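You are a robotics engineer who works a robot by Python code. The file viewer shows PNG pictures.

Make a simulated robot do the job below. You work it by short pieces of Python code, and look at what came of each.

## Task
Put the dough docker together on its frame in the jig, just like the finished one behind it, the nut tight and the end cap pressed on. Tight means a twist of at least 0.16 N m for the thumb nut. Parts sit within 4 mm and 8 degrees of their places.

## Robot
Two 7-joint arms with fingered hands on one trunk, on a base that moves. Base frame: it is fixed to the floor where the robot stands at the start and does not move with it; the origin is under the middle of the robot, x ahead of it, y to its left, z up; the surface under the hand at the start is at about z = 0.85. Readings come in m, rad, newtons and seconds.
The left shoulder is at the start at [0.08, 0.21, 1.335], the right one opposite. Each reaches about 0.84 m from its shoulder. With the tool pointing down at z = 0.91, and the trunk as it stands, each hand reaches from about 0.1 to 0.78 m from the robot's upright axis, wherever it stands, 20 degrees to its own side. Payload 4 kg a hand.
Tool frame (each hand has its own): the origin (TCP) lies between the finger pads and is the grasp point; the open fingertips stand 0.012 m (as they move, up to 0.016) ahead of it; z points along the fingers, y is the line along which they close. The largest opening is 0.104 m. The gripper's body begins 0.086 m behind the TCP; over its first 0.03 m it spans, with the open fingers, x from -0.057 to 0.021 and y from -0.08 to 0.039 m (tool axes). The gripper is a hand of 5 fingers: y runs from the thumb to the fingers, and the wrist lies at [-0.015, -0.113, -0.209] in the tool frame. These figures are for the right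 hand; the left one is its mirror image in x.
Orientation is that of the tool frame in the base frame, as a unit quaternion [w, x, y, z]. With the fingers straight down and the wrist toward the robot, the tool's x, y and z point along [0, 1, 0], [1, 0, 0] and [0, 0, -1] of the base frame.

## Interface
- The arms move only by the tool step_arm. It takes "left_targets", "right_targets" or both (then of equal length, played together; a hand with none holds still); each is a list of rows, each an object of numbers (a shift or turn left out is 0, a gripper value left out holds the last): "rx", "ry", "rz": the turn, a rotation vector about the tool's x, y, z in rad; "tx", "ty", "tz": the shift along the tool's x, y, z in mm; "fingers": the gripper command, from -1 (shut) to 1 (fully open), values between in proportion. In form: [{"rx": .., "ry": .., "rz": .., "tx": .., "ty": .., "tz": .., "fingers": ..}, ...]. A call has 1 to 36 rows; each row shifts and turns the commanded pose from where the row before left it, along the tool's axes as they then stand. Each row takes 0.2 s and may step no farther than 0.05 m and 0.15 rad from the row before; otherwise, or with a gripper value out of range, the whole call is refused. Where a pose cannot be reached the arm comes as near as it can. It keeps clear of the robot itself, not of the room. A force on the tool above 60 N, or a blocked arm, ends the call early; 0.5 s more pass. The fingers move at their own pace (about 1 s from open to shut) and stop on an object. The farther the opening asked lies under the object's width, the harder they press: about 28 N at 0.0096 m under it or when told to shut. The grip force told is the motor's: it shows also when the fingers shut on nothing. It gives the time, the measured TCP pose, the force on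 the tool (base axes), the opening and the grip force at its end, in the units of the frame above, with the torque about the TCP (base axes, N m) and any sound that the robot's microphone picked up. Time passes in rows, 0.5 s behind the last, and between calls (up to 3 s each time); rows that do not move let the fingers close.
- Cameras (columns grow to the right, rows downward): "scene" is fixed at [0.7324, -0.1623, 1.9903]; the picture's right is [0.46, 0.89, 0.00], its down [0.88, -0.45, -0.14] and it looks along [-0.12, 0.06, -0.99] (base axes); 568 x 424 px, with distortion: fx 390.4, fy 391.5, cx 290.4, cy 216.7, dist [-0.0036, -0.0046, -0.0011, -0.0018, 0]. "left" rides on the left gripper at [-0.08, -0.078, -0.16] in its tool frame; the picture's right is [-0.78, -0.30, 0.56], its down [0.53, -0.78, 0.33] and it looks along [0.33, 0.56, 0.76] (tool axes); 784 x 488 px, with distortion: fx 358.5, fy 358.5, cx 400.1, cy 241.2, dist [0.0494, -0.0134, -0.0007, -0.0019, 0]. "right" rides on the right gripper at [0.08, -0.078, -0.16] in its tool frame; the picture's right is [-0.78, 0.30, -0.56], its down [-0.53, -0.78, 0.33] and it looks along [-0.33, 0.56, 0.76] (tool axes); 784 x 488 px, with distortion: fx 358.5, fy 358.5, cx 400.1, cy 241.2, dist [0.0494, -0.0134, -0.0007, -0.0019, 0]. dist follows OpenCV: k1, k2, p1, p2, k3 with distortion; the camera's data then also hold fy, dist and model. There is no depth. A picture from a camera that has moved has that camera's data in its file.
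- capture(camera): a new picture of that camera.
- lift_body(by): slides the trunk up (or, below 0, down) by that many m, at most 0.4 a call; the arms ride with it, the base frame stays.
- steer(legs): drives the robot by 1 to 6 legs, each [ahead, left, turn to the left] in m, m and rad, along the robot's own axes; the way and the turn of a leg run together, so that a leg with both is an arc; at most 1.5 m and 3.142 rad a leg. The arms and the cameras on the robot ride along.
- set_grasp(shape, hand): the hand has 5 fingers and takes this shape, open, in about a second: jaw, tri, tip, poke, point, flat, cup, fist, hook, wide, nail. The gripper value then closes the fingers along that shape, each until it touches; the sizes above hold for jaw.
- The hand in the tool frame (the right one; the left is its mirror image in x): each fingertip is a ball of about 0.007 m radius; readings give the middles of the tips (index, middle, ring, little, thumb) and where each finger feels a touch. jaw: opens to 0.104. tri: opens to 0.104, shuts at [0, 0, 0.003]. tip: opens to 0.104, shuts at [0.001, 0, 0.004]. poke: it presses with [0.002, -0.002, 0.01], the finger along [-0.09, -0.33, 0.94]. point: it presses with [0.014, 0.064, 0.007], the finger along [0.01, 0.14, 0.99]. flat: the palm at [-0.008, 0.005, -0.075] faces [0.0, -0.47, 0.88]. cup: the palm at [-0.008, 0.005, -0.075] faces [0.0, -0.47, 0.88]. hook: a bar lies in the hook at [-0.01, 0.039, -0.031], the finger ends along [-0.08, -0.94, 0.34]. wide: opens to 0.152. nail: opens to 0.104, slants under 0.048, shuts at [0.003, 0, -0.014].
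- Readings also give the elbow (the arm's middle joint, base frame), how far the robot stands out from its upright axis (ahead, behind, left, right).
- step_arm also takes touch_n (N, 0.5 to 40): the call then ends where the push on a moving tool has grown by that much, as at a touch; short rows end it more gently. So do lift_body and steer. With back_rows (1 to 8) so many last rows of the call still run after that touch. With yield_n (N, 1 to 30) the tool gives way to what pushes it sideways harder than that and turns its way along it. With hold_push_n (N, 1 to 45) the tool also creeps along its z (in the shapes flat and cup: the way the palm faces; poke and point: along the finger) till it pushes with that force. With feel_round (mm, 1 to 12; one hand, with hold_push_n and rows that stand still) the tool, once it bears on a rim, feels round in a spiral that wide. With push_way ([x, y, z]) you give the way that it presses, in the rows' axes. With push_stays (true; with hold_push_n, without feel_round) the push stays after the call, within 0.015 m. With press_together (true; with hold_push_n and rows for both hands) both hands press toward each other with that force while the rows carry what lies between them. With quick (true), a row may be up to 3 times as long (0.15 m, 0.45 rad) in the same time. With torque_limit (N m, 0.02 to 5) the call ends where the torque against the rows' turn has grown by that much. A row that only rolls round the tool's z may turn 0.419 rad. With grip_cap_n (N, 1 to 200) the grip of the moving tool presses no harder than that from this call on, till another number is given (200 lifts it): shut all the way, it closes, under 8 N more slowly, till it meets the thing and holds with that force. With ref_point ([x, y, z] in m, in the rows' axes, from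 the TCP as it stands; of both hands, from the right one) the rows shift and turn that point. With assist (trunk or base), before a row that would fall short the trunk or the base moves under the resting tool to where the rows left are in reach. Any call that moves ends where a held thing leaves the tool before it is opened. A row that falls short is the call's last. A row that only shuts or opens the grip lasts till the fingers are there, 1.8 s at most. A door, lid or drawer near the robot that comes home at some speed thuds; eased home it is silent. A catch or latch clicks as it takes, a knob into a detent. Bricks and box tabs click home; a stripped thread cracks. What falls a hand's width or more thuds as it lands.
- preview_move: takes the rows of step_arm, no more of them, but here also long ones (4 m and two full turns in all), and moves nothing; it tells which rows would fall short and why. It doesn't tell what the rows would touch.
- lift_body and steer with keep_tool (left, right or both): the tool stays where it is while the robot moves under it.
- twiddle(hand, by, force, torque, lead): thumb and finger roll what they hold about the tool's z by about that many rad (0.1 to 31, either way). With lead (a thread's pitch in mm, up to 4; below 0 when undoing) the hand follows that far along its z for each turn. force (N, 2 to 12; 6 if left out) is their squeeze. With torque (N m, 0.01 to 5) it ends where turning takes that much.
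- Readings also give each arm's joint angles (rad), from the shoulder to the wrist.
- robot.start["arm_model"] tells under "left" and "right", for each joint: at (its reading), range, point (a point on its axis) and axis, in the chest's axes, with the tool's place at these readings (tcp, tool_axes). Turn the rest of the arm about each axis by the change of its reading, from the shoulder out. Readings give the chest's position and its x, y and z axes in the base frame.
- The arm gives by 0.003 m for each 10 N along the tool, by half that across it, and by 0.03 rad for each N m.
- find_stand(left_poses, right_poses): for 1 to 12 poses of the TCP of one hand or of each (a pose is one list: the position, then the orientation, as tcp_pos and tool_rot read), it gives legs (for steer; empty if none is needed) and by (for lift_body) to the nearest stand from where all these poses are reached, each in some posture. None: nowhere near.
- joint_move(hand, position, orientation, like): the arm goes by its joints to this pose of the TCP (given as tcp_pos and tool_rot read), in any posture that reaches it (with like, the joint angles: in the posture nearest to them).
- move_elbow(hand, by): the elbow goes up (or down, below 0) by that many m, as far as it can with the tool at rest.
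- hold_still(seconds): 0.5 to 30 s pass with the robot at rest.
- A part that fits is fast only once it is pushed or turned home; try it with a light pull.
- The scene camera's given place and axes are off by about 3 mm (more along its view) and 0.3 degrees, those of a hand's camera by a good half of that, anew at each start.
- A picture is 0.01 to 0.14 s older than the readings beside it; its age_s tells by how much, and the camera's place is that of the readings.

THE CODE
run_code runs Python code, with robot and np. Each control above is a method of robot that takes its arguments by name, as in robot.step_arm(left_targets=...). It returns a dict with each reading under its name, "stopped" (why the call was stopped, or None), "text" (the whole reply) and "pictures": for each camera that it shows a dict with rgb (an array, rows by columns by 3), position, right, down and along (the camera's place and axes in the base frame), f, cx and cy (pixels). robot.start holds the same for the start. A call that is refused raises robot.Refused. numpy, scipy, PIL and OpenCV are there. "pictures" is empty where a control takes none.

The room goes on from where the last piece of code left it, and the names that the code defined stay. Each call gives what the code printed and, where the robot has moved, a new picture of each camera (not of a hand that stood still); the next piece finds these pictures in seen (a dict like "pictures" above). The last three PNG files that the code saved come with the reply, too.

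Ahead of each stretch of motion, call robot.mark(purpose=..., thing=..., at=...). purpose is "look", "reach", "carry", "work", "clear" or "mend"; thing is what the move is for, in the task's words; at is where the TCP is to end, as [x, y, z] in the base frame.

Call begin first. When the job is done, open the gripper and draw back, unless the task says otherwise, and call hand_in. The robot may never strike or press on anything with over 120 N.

Request:
begin()

```text
The code runs in /workdir/runs/start0.
time: 0.0
left_tcp_pos: [0.5315, 0.0958, 1.226]
left_tool_rot: [-0.001, 0.707, 0.707, 0.0]
left_ft_force: [0.2, -0.5, -0.1]
left_ft_torque: [0.0, -0.01, 0.0]
left_width: 0.1035
left_grip_force: 0.1
left_shape: jaw
left_fingertips: [[-0.0048, 0.0572, 0.0029], [0.011, 0.0582, 0.0047], [0.0278, 0.0595, 0.0], [0.0426, 0.0577, -0.0195], [0.0005, -0.0591, 0.0018]]
left_joint angles: [-0.62, 1.063, 0.435, 1.712, -0.585, -1.96, -0.171]
left_elbow: [0.28, 0.0574, 1.1758]
right_tcp_pos: [0.4884, -0.3352, 1.223]
right_tool_rot: [-0.002, 0.707, 0.708, 0.0]
right_ft_force: [-0.3, 0.2, 0.1]
right_ft_torque: [-0.02, 0.03, -0.02]
right_width: 0.1035
right_grip_force: 0.1
right_shape: jaw
right_fingertips: [[0.0057, 0.0578, 0.0034], [-0.0113, 0.0589, 0.0044], [-0.0287, 0.059, -0.0002], [-0.0429, 0.0569, -0.0191], [0.0001, -0.0587, 0.0028]]
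right_joint angles: [0.782, 1.021, -0.412, 1.815, 0.688, -2.016, 0.105]
right_elbow: [0.2487, -0.388, 1.1628]
trunk travel left (down, up): [-0.71, 0.13]
robot x, y, heading: [-0.0004, 0.0007, 0.003]
stands out: [0.608, 0.27, 0.299, 0.456]
chest position: [0.0032, -0.0014, 1.3354]
chest axes: [[1.0, 0.0, -0.0027], [0.0, 1.0, 0.0012], [0.0027, -0.0012, 1.0]]
at 0 s; pictures: scene, right, left
```

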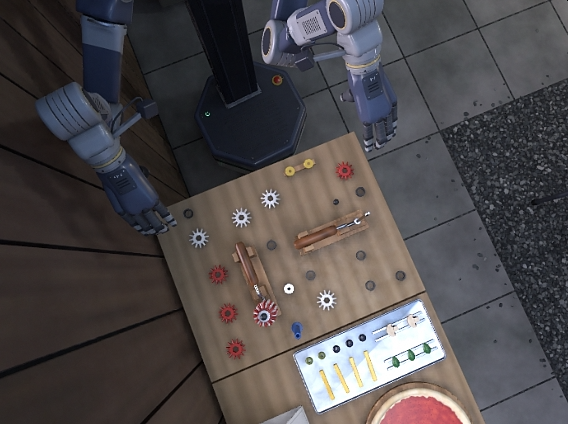

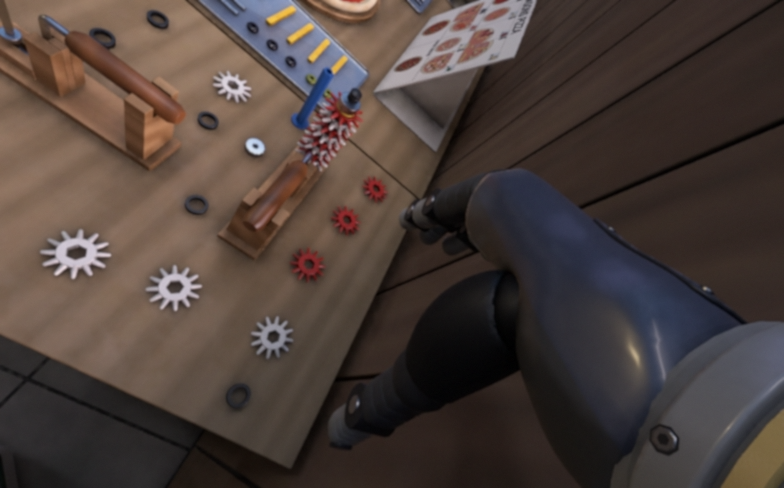

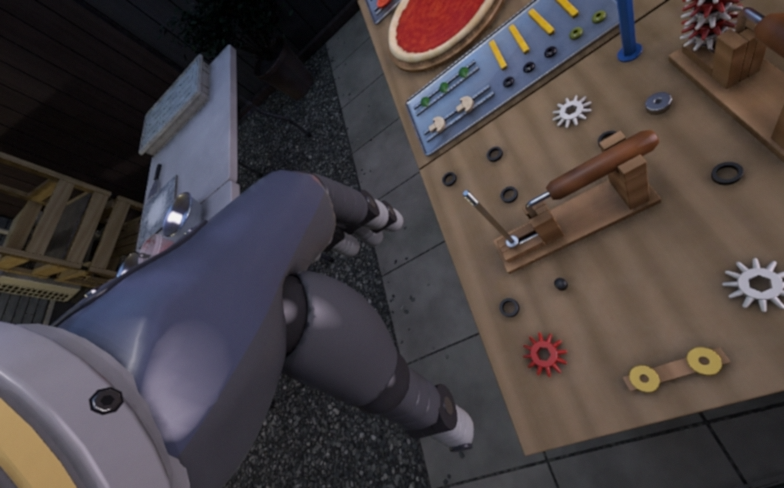

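```python
import numpy as np, cv2, json
from PIL import Image
print(robot.start.keys())
P=robot.start['pictures']
for k,v in P.items():
    print(k,{a:(b if a!='rgb' else b.shape) for a,b in v.items()})
print(robot.start['arm_model'])
def crop(rgb,x0,y0,x1,y1,s,name):
    im=Image.fromarray(rgb[y0:y1,x0:x1]).resize((int((x1-x0)*s),int((y1-y0)*s)),Image.BICUBIC)
    im.save(name)
crop(P['scene']['rgb'],160,130,450,400,4,'a.png')
crop(P['right']['rgb'],0,0,440,420,2.6,'b.png')
crop(P['left']['rgb'],400,0,784,420,2.6,'c.png')
```

```text
dict_keys(['stopped', 'text', 'time', 'left_tcp_pos', 'left_tool_rot', 'left_ft_force', 'left_ft_torque', 'left_width', 'left_grip_force', 'left_shape', 'left_fingertips', 'left_joint angles', 'left_elbow', 'right_tcp_pos', 'right_tool_rot', 'right_ft_force', 'right_ft_torque', 'right_width', 'right_grip_force', 'right_shape', 'right_fingertips', 'right_joint angles', 'right_elbow', 'trunk travel left (down, up)', 'robot x, y, heading', 'stands out', 'chest position', 'chest axes', 'pictures', 'arm_model'])
scene {'position': array([ 0.7324, -0.1623,  1.9903]), 'right': array([0.4578, 0.8891, 0.    ]), 'down': array([ 0.8808, -0.4535, -0.1362]), 'along': array([-0.1211,  0.0623, -0.9907]), 'f': 390.4, 'cx': 290.4, 'cy': 216.7, 'fy': 391.5, 'dist': array([-0.0036, -0.0046, -0.0011, -0.0018,  0.    ]), 'model': 'radial', 'age_s': 0.133, 'rgb': (424, 568, 3)}
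right {'position': array([ 0.4104, -0.2577,  1.3839]), 'right': array([ 0.2976, -0.7774,  0.5543]), 'down': array([-0.7782, -0.5338, -0.331 ]), 'along': array([ 0.5531, -0.3328, -0.7638]), 'f': 358.5, 'cx': 400.1, 'cy': 241.2, 'fy': 358.5, 'dist': array([ 0.0494, -0.0134, -0.0007, -0.0019,  0.    ]), 'model': 'radial', 'age_s': 0.105, 'rgb': (488, 784, 3)}
left {'position': array([0.4543, 0.0158, 1.3858]), 'right': array([-0.2972, -0.7754, -0.5571]), 'down': array([-0.7761,  0.536 , -0.3321]), 'along': array([ 0.5562,  0.3337, -0.7611]), 'f': 358.5, 'cx': 400.1, 'cy': 241.2, 'fy': 358.5, 'dist': array([ 0.0494, -0.0134, -0.0007, -0.0019,  0.    ]), 'model': 'radial', 'age_s': 0.132, 'rgb': (488, 784, 3)}
{'left': {'at': [-0.62046, 1.06256, 0.43511, 1.71182, -0.58503, -1.96035, -0.17034], 'range': [[-1.8675, 1.8675], [-1.15192, 2.16421], [-2.56563, 2.56563], [0.03491, 2.56563], [-2.86234, 2.86234], [-2.00713, 2.00713], [-3.00197, 3.00197]], 'point': [[0.0761, 0.2116, 0.0701], [0.0763, 0.2116, 0.0001], [0.1404, 0.1658, -0.0435], [0.2779, 0.0573, -0.161], [0.3097, 0.0823, -0.0717], [0.4109, 0.1145, 0.1025], [0.4532, 0.1144, 0.0468]], 'axis': [[-0.0027, 0.0012, 1.0], [-0.5814, -0.8136, -0.0006], [-0.7121, 0.5085, 0.484], [-0.3614, -0.8566, 0.3683], [-0.4958, -0.158, -0.854], [0.1348, -0.9854, 0.104], [-0.6053, 0.0012, 0.796]], 'slides': [False, False, False, False, False, False, False], 'tcp': [0.5253, 0.0992, -0.1062], 'tool_axes': [[0.0001, 1.0, -0.0014], [1.0, -0.0001, 0.0044], [0.0044, -0.0014, -1.0]]}, 'right': {'at': [0.78226, 1.02119, -0.4112, 1.81497, 0.68766, -2.01551, 0.10402], 'range': [[-1.8675, 1.8675], [-1.15192, 2.16421], [-2.56563, 2.56563], [0.03491, 2.56563], [-2.86234, 2.86234], [-2.00713, 2.00713], [-3.00197, 3.00197]], 'point': [[0.0761, -0.2083, 0.0706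], [0.0763, -0.2084, 0.0006], [0.1309, -0.2626, -0.0462], [0.2458, -0.3879, -0.1711], [0.2747, -0.3669, -0.0798], [0.3674, -0.3477, 0.101], [0.4097, -0.3477, 0.0452]], 'axis': [[0.0027, -0.0012, -1.0], [-0.7049, -0.7093, -0.0011], [0.6063, -0.6017, -0.52], [-0.4989, -0.797, 0.3405], [0.4543, 0.0941, 0.8859], [0.0829, -0.9946, 0.0631], [0.6053, 0.0, -0.796]], 'slides': [False, False, False, False, False, False, False], 'tcp': [0.4818, -0.3327, -0.1078], 'tool_axes': [[-0.0002, 1.0, -0.0002], [1.0, 0.0002, 0.0044], [0.0044, -0.0002, -1.0]]}}
at 0 s; pictures: a.png, b.png, c.png
```

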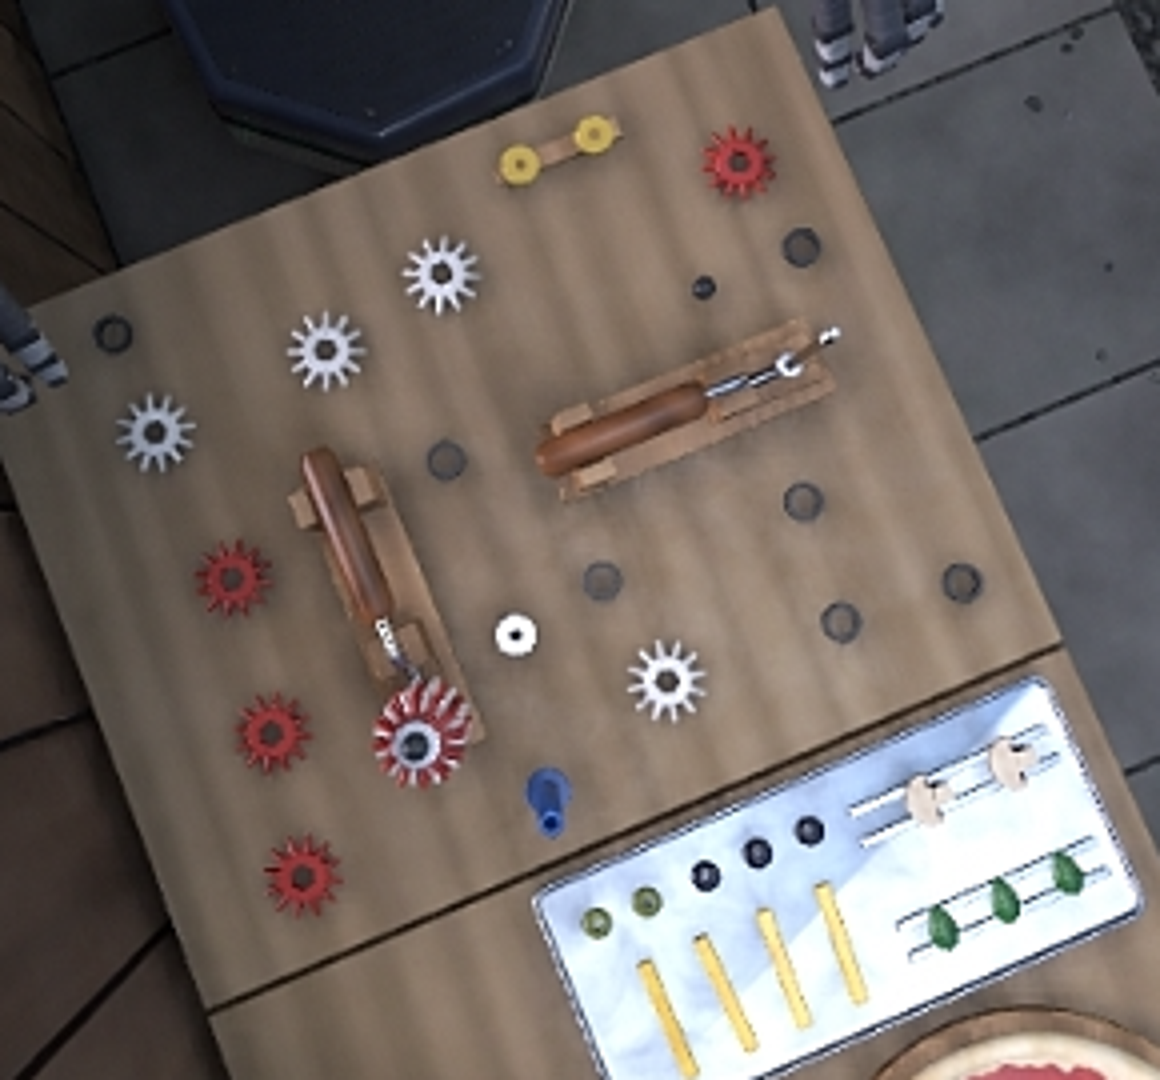

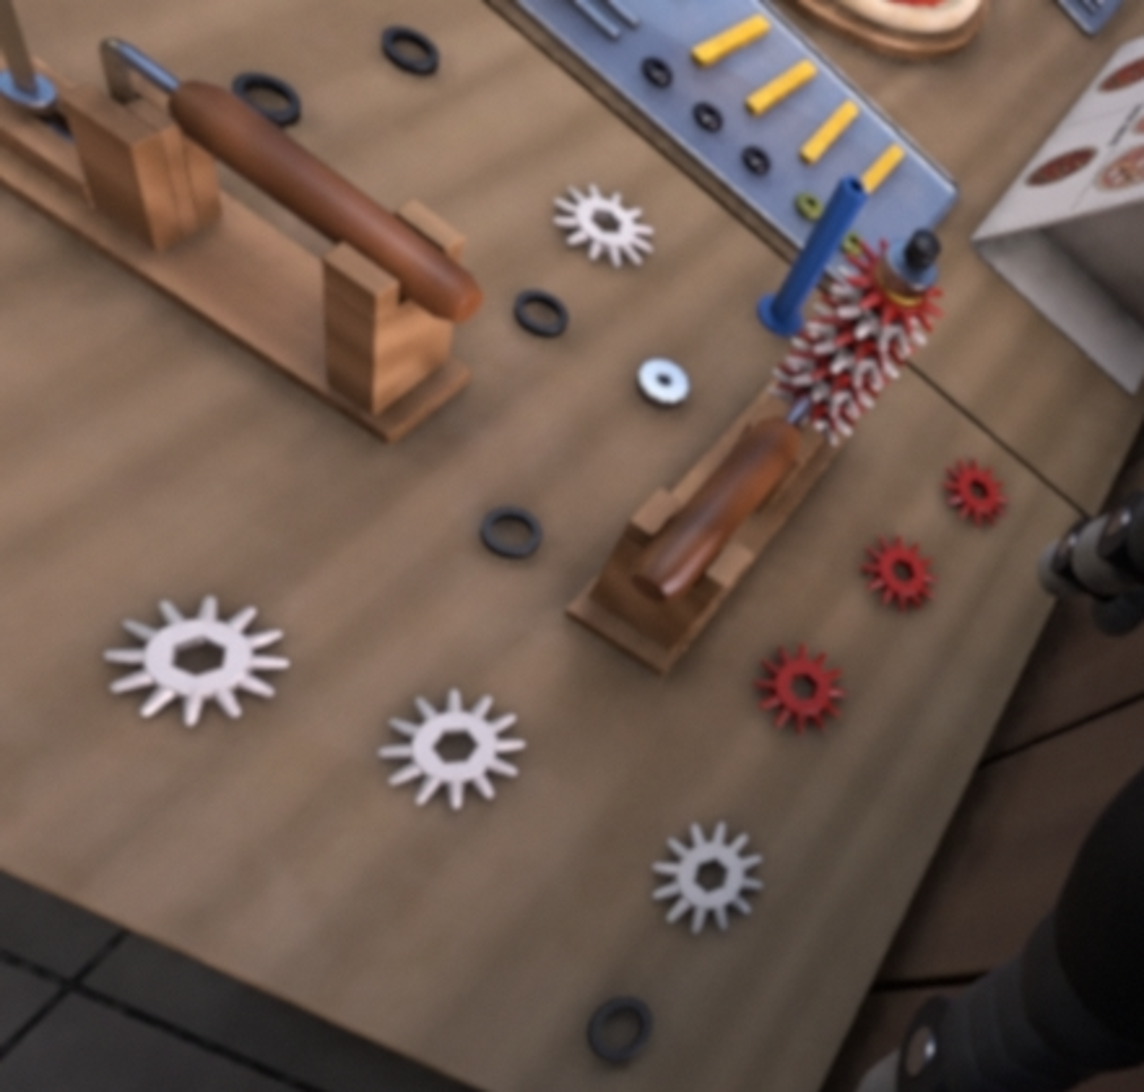

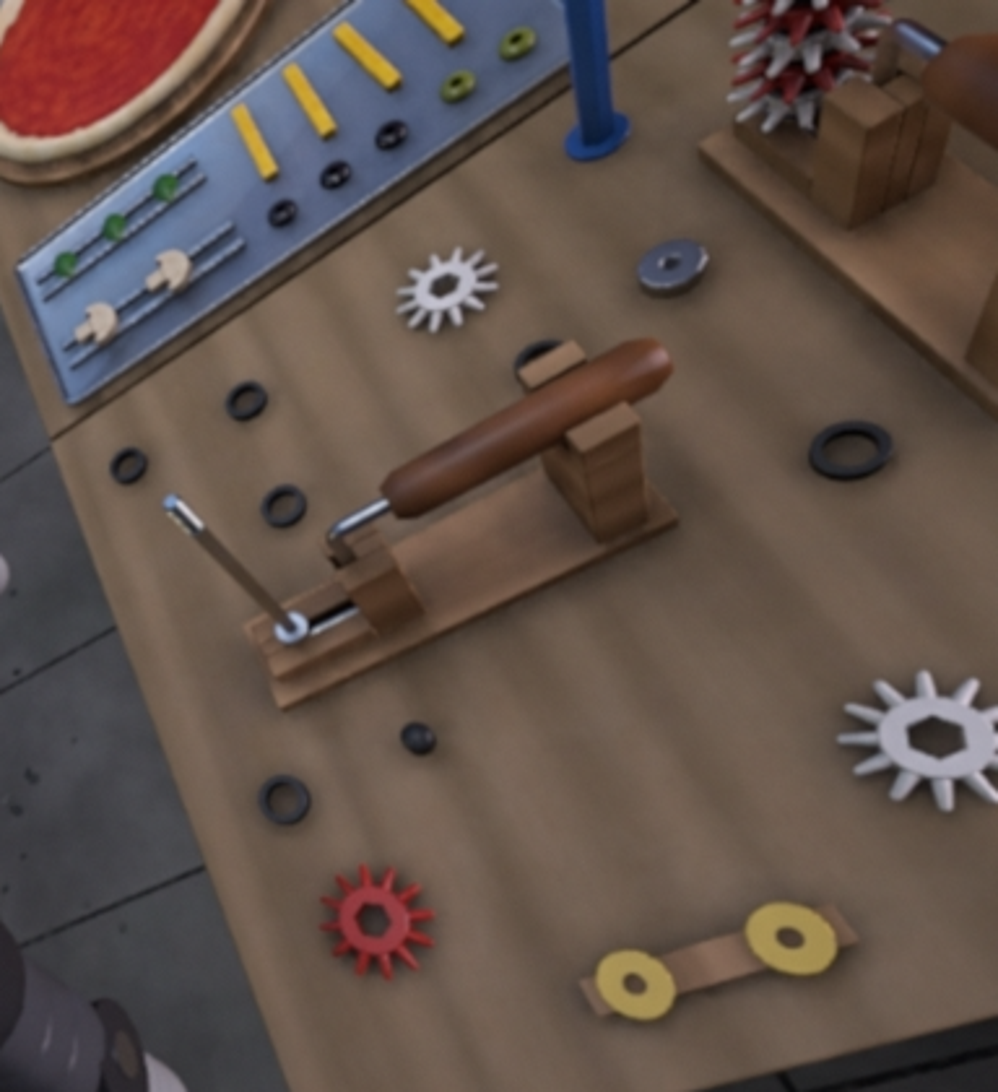

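```python
from scipy.spatial.transform import Rotation as Rot
def K(c): return np.array([[c['f'],0,c['cx']],[0,c['fy'],c['cy']],[0,0,1.]])
def Rc(c):
    M=np.array([c['right'],c['down'],c['along']],float)
    u,s,vt=np.linalg.svd(M); return u@vt
def ray(c,u,v):
    p=cv2.undistortPoints(np.array([[[u,v]]],float),K(c),np.array(c['dist'],float))[0,0]
    d=Rc(c).T@np.array([p[0],p[1],1.]); return np.array(c['position'],float),d/np.linalg.norm(d)
def onz(c,u,v,z):
    o,d=ray(c,u,v); return o+d*(z-o[2])/d[2]
def proj(c,X):
    X=np.atleast_2d(np.array(X,float))
    Y=(X-c['position'])@Rc(c).T
    p,_=cv2.projectPoints(Y,np.zeros(3),np.zeros(3),K(c),np.array(c['dist'],float))
    return p[:,0]
def tri(obs):
    A=np.zeros((3,3));b=np.zeros(3)
    for c,u,v in obs:
        o,d=ray(c,u,v);M=np.eye(3)-np.outer(d,d);A+=M;b+=M@o
    X=np.linalg.solve(A,b)
    return X,[np.round(proj(c,X)[0]-(u,v),1) for c,u,v in obs]
S,R0,L0=P['scene'],P['right'],P['left']
def sa(x,y): return (S,160+(x+.5)/4-.5,130+(y+.5)/4-.5)
def rb(x,y): return (R0,(x+.5)/2.6-.5,(y+.5)/2.6-.5)
def lc(x,y): return (L0,400+(x+.5)/2.6-.5,(y+.5)/2.6-.5)
T={'w_a':[sa(441,274),rb(198,657),lc(937,737)],
'w_b':[sa(325,350),rb(455,745)],
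'w_c':[sa(155,432),rb(710,875)],
'w_d':[sa(667,681),rb(604,221),lc(445,286)],
'r_a':[sa(739,162),lc(374,918)],
'r_b':[sa(232,578),rb(802,686)],
'r_c':[sa(272,733),rb(901,571)],
'r_d':[sa(303,876),rb(977,490)],
's1':[sa(113,333),rb(620,1030)],
's2':[sa(447,460),rb(511,531),lc(850,448)],
's3':[sa(602,581),rb(541,312)],
's4':[sa(801,247),lc(285,799)],
's5':[sa(803,502),rb(266,98),lc(284,505)],
's6':[sa(841,622),rb(410,49),lc(246,399)],
's7':[sa(962,582),lc(129,465)],
'nut':[sa(516,634),rb(664,380),lc(671,263)],
'cap':[sa(704,287),lc(418,736)],
'wash1':[sa(520,164),lc(790,937)],
'wash2':[sa(594,134),lc(635,984)],
'sleeve_top':[sa(551,821),rb(853,186)],
'sleeve_bot':[sa(548,790),rb(783,314),lc(597,135)],
'rod_top':[sa(831,335),lc(171,501)],
'collar':[sa(788,365),lc(292,627),rb(27,90)],
'modelcap':[sa(414,745),rb(925,242)],
}
np.set_printoptions(precision=4,suppress=True,linewidth=150)
X0={}
for k,o in T.items():
    X,e=tri(o);X0[k]=X;print(k,X,e)
crop(R0['rgb'],280,55,380,185,9,'a.png')
crop(L0['rgb'],600,0,784,110,7,'b.png')
crop(S['rgb'],235,285,315,345,14,'c.png')
```

```text
w_a [ 0.5208 -0.1219  0.8722] [array([-0.4,  0.5]), array([-0.8, -1.4]), array([0.7, 1.5])]
w_b [ 0.532  -0.2208  0.8736] [array([-0.3,  0.3]), array([-1.2, -0.2])]
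w_c [ 0.5292 -0.3543  0.8753] [array([-0.2,  0.1]), array([-0.4, -0.2])]
w_d [ 0.8507 -0.1105  0.871 ] [array([-0.4, -0.1]), array([ 0.9, -0.4]), array([-0.7,  1.1])]
r_a [0.5472 0.1072 0.8824] [array([-0.8,  0.3]), array([-2.1,  0.4])]
r_b [ 0.6471 -0.3501  0.8729] [array([-0.,  0.]), array([-0., -0.])]
r_c [ 0.7563 -0.3722  0.8695] [array([ 0.1, -0. ]), array([0.1, 0.1])]
r_d [ 0.8531 -0.3953  0.8693] [array([ 0.1, -0.1]), array([0.2, 0.1])]
s1 [ 0.4508 -0.3513  0.8752] [array([-0.4,  0.2]), array([-1. , -0.5])]
s2 [ 0.6421 -0.1793  0.8704] [array([-0.7,  0.3]), array([-0.3, -1.3]), array([-0.2,  1.3])]
s3 [ 0.7693 -0.1185  0.8659] [array([-0.1,  0.1]), array([-0.4, -0.2])]
s4 [0.6224 0.1197 0.8735] [array([-0.8,  0.3]), array([-1.6,  0.5])]
s5 [0.7852 0.0344 0.8678] [array([-0.5,  0.1]), array([ 1. , -0.7]), array([-0.6,  1.2])]
s6 [0.8717 0.0178 0.8683] [array([-0.6,  0.1]), array([ 1. , -0.6]), array([-0.7,  1.2])]
s7 [0.8871 0.1071 0.8683] [array([-0.8,  0.3]), array([-1.2,  0.5])]
nut [ 0.7736 -0.1904  0.8751] [array([-0.4,  0.2]), array([ 0.1, -0.8]), array([-0.2,  0.9])]
cap [0.6164 0.0421 0.8808] [array([-0.6,  0.1]), array([-1.5,  0.2])]
wash1 [ 0.477  -0.0338  0.888 ] [array([-0.1, -0. ]), array([-0.6, -0.1])]
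wash2 [0.4815 0.0236 0.888 ] [array([-0.4, -0. ]), array([-1.3, -0.1])]
sleeve_top [ 0.8812 -0.2189  0.9894] [array([ 0.1, -0.1]), array([0.2, 0.1])]
sleeve_bot [ 0.8797 -0.2197  0.8675] [array([-0.4,  0.2]), array([-0.3, -0.5]), array([-0.2,  0.4])]
rod_top [0.6964 0.0641 1.0603] [array([-0.3,  0.1]), array([-0.6,  0.2])]
collar [0.6951 0.0653 0.898 ] [array([-0.6,  0.3]), array([-0.4,  1.5]), array([ 0.6, -1.3])]
modelcap [ 0.796  -0.2661  1.0626] [array([-0.,  0.]), array([-0., -0.])]
at 0 s; pictures: a.png, b.png, c.png
```

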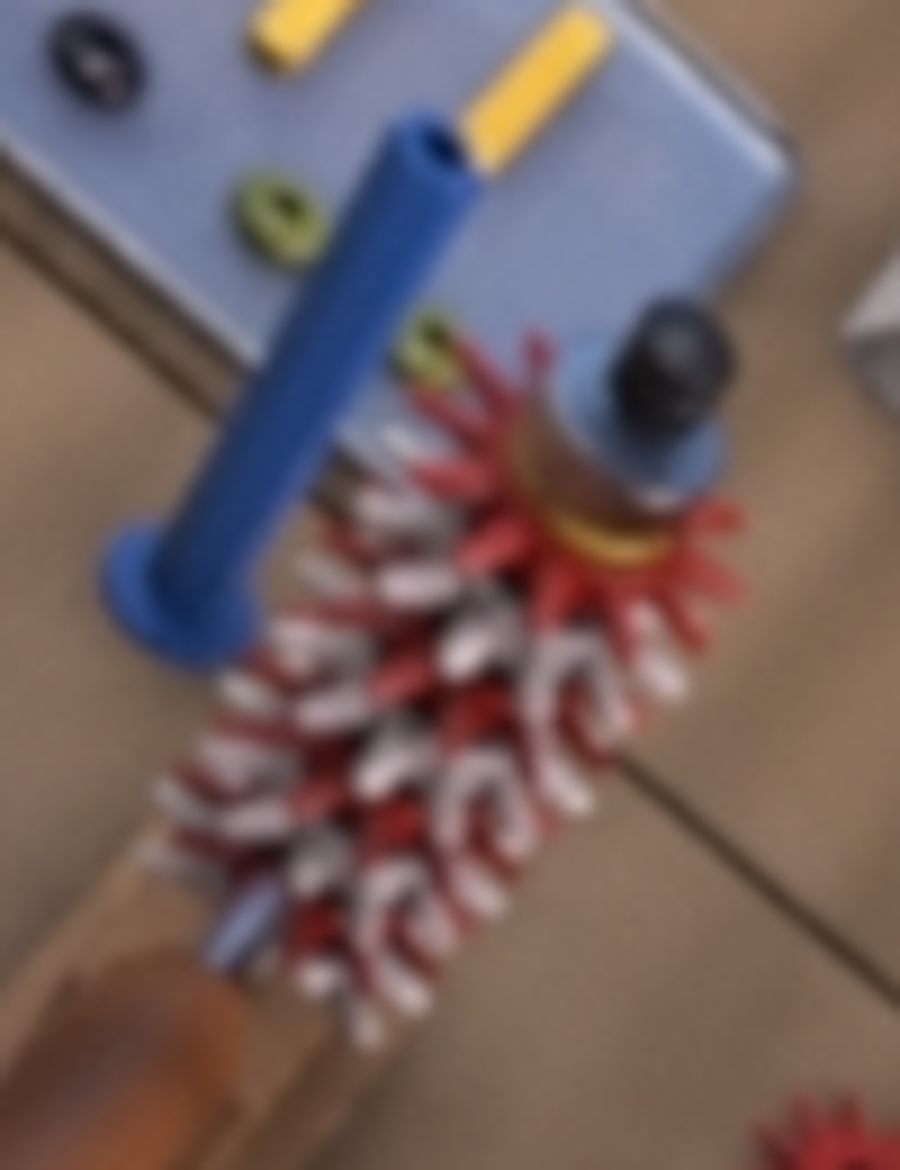

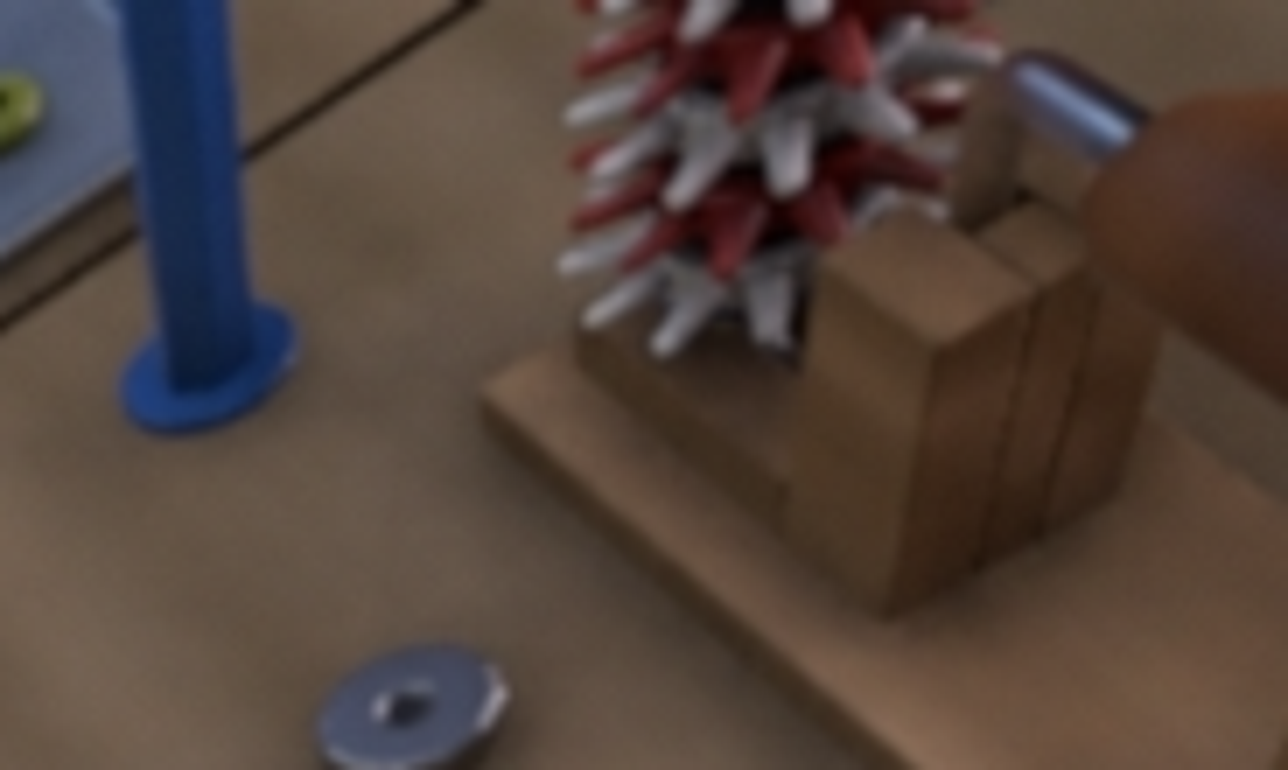

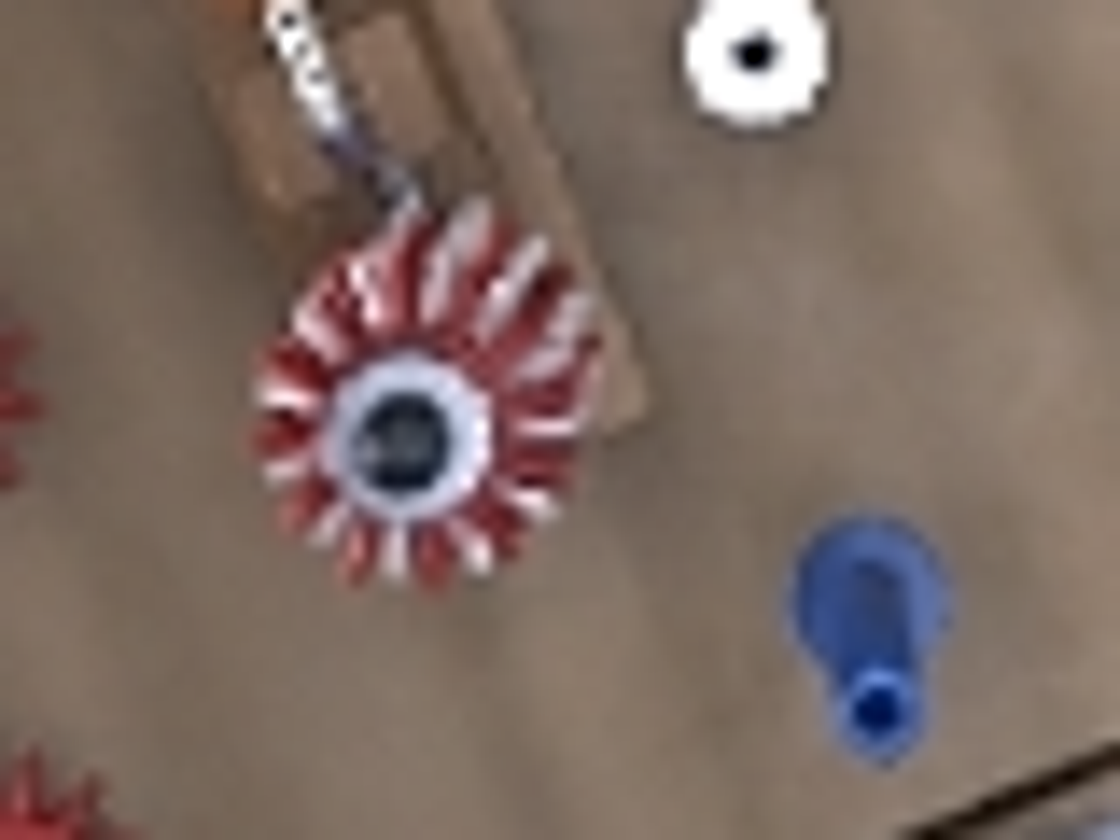

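```python
crop(S['rgb'],0,0,568,424,2.5,'a.png')
crop(R0['rgb'],0,0,784,488,1.8,'b.png')
crop(L0['rgb'],0,0,784,488,1.8,'c.png')
print('table corners',tri([sa(775,7),(L0,528,456)]), onz(R0,291,467,0.865), onz(S,158,227,0.865))
print('wall/floor', onz(R0,205,431,0), onz(R0,178,487,0), onz(S,143,73,0), onz(S,165,160,0))
def Rdown(yaw):
    return Rot.from_euler('z',yaw,degrees=True).as_matrix()@np.array([[0,1,0],[1,0,0],[0,0,-1.]])
def quat(Rm):
    q=Rot.from_matrix(Rm).as_quat(); return [q[3],q[0],q[1],q[2]]
def pose(p,Rm): return [float(x) for x in list(p)+quat(Rm)]
Lp=[pose((0.477,-0.034,0.89),Rdown(0)),pose((0.887,0.107,0.875),Rdown(-30)),pose((0.872,0.018,0.875),Rdown(0)),pose((0.695,0.065,1.09),Rdown(0)),pose((0.547,0.107,0.875),Rdown(0))]
Rp=[pose((0.853,-0.395,0.875),Rdown(0)),pose((0.88,-0.22,0.98),Rdown(0)),pose((0.695,0.065,1.2),Rdown(30)),pose((0.45,-0.35,0.875),Rdown(0)),pose((0.85,-0.11,0.875),Rdown(0))]
print(robot.find_stand(left_poses=Lp,right_poses=Rp))
```

```text
table corners (array([0.4518, 0.1918, 0.8606]), [array([-1.1,  0.7]), array([-2.9,  1.3])]) [ 0.4031 -0.4552  0.865 ] [ 0.4462 -0.4461  0.865 ]
wall/floor [ 0.4024 -0.4792  0.    ] [ 0.2607 -0.4915  0.    ] [-0.5715 -0.3875  0.    ] [-0.0777 -0.4846  0.    ]
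{'stopped': None, 'text': 'legs: None\nby: None', 'legs': None, 'by': None, 'pictures': {}}
at 0 s; pictures: scene, a.png, b.png, c.png
```

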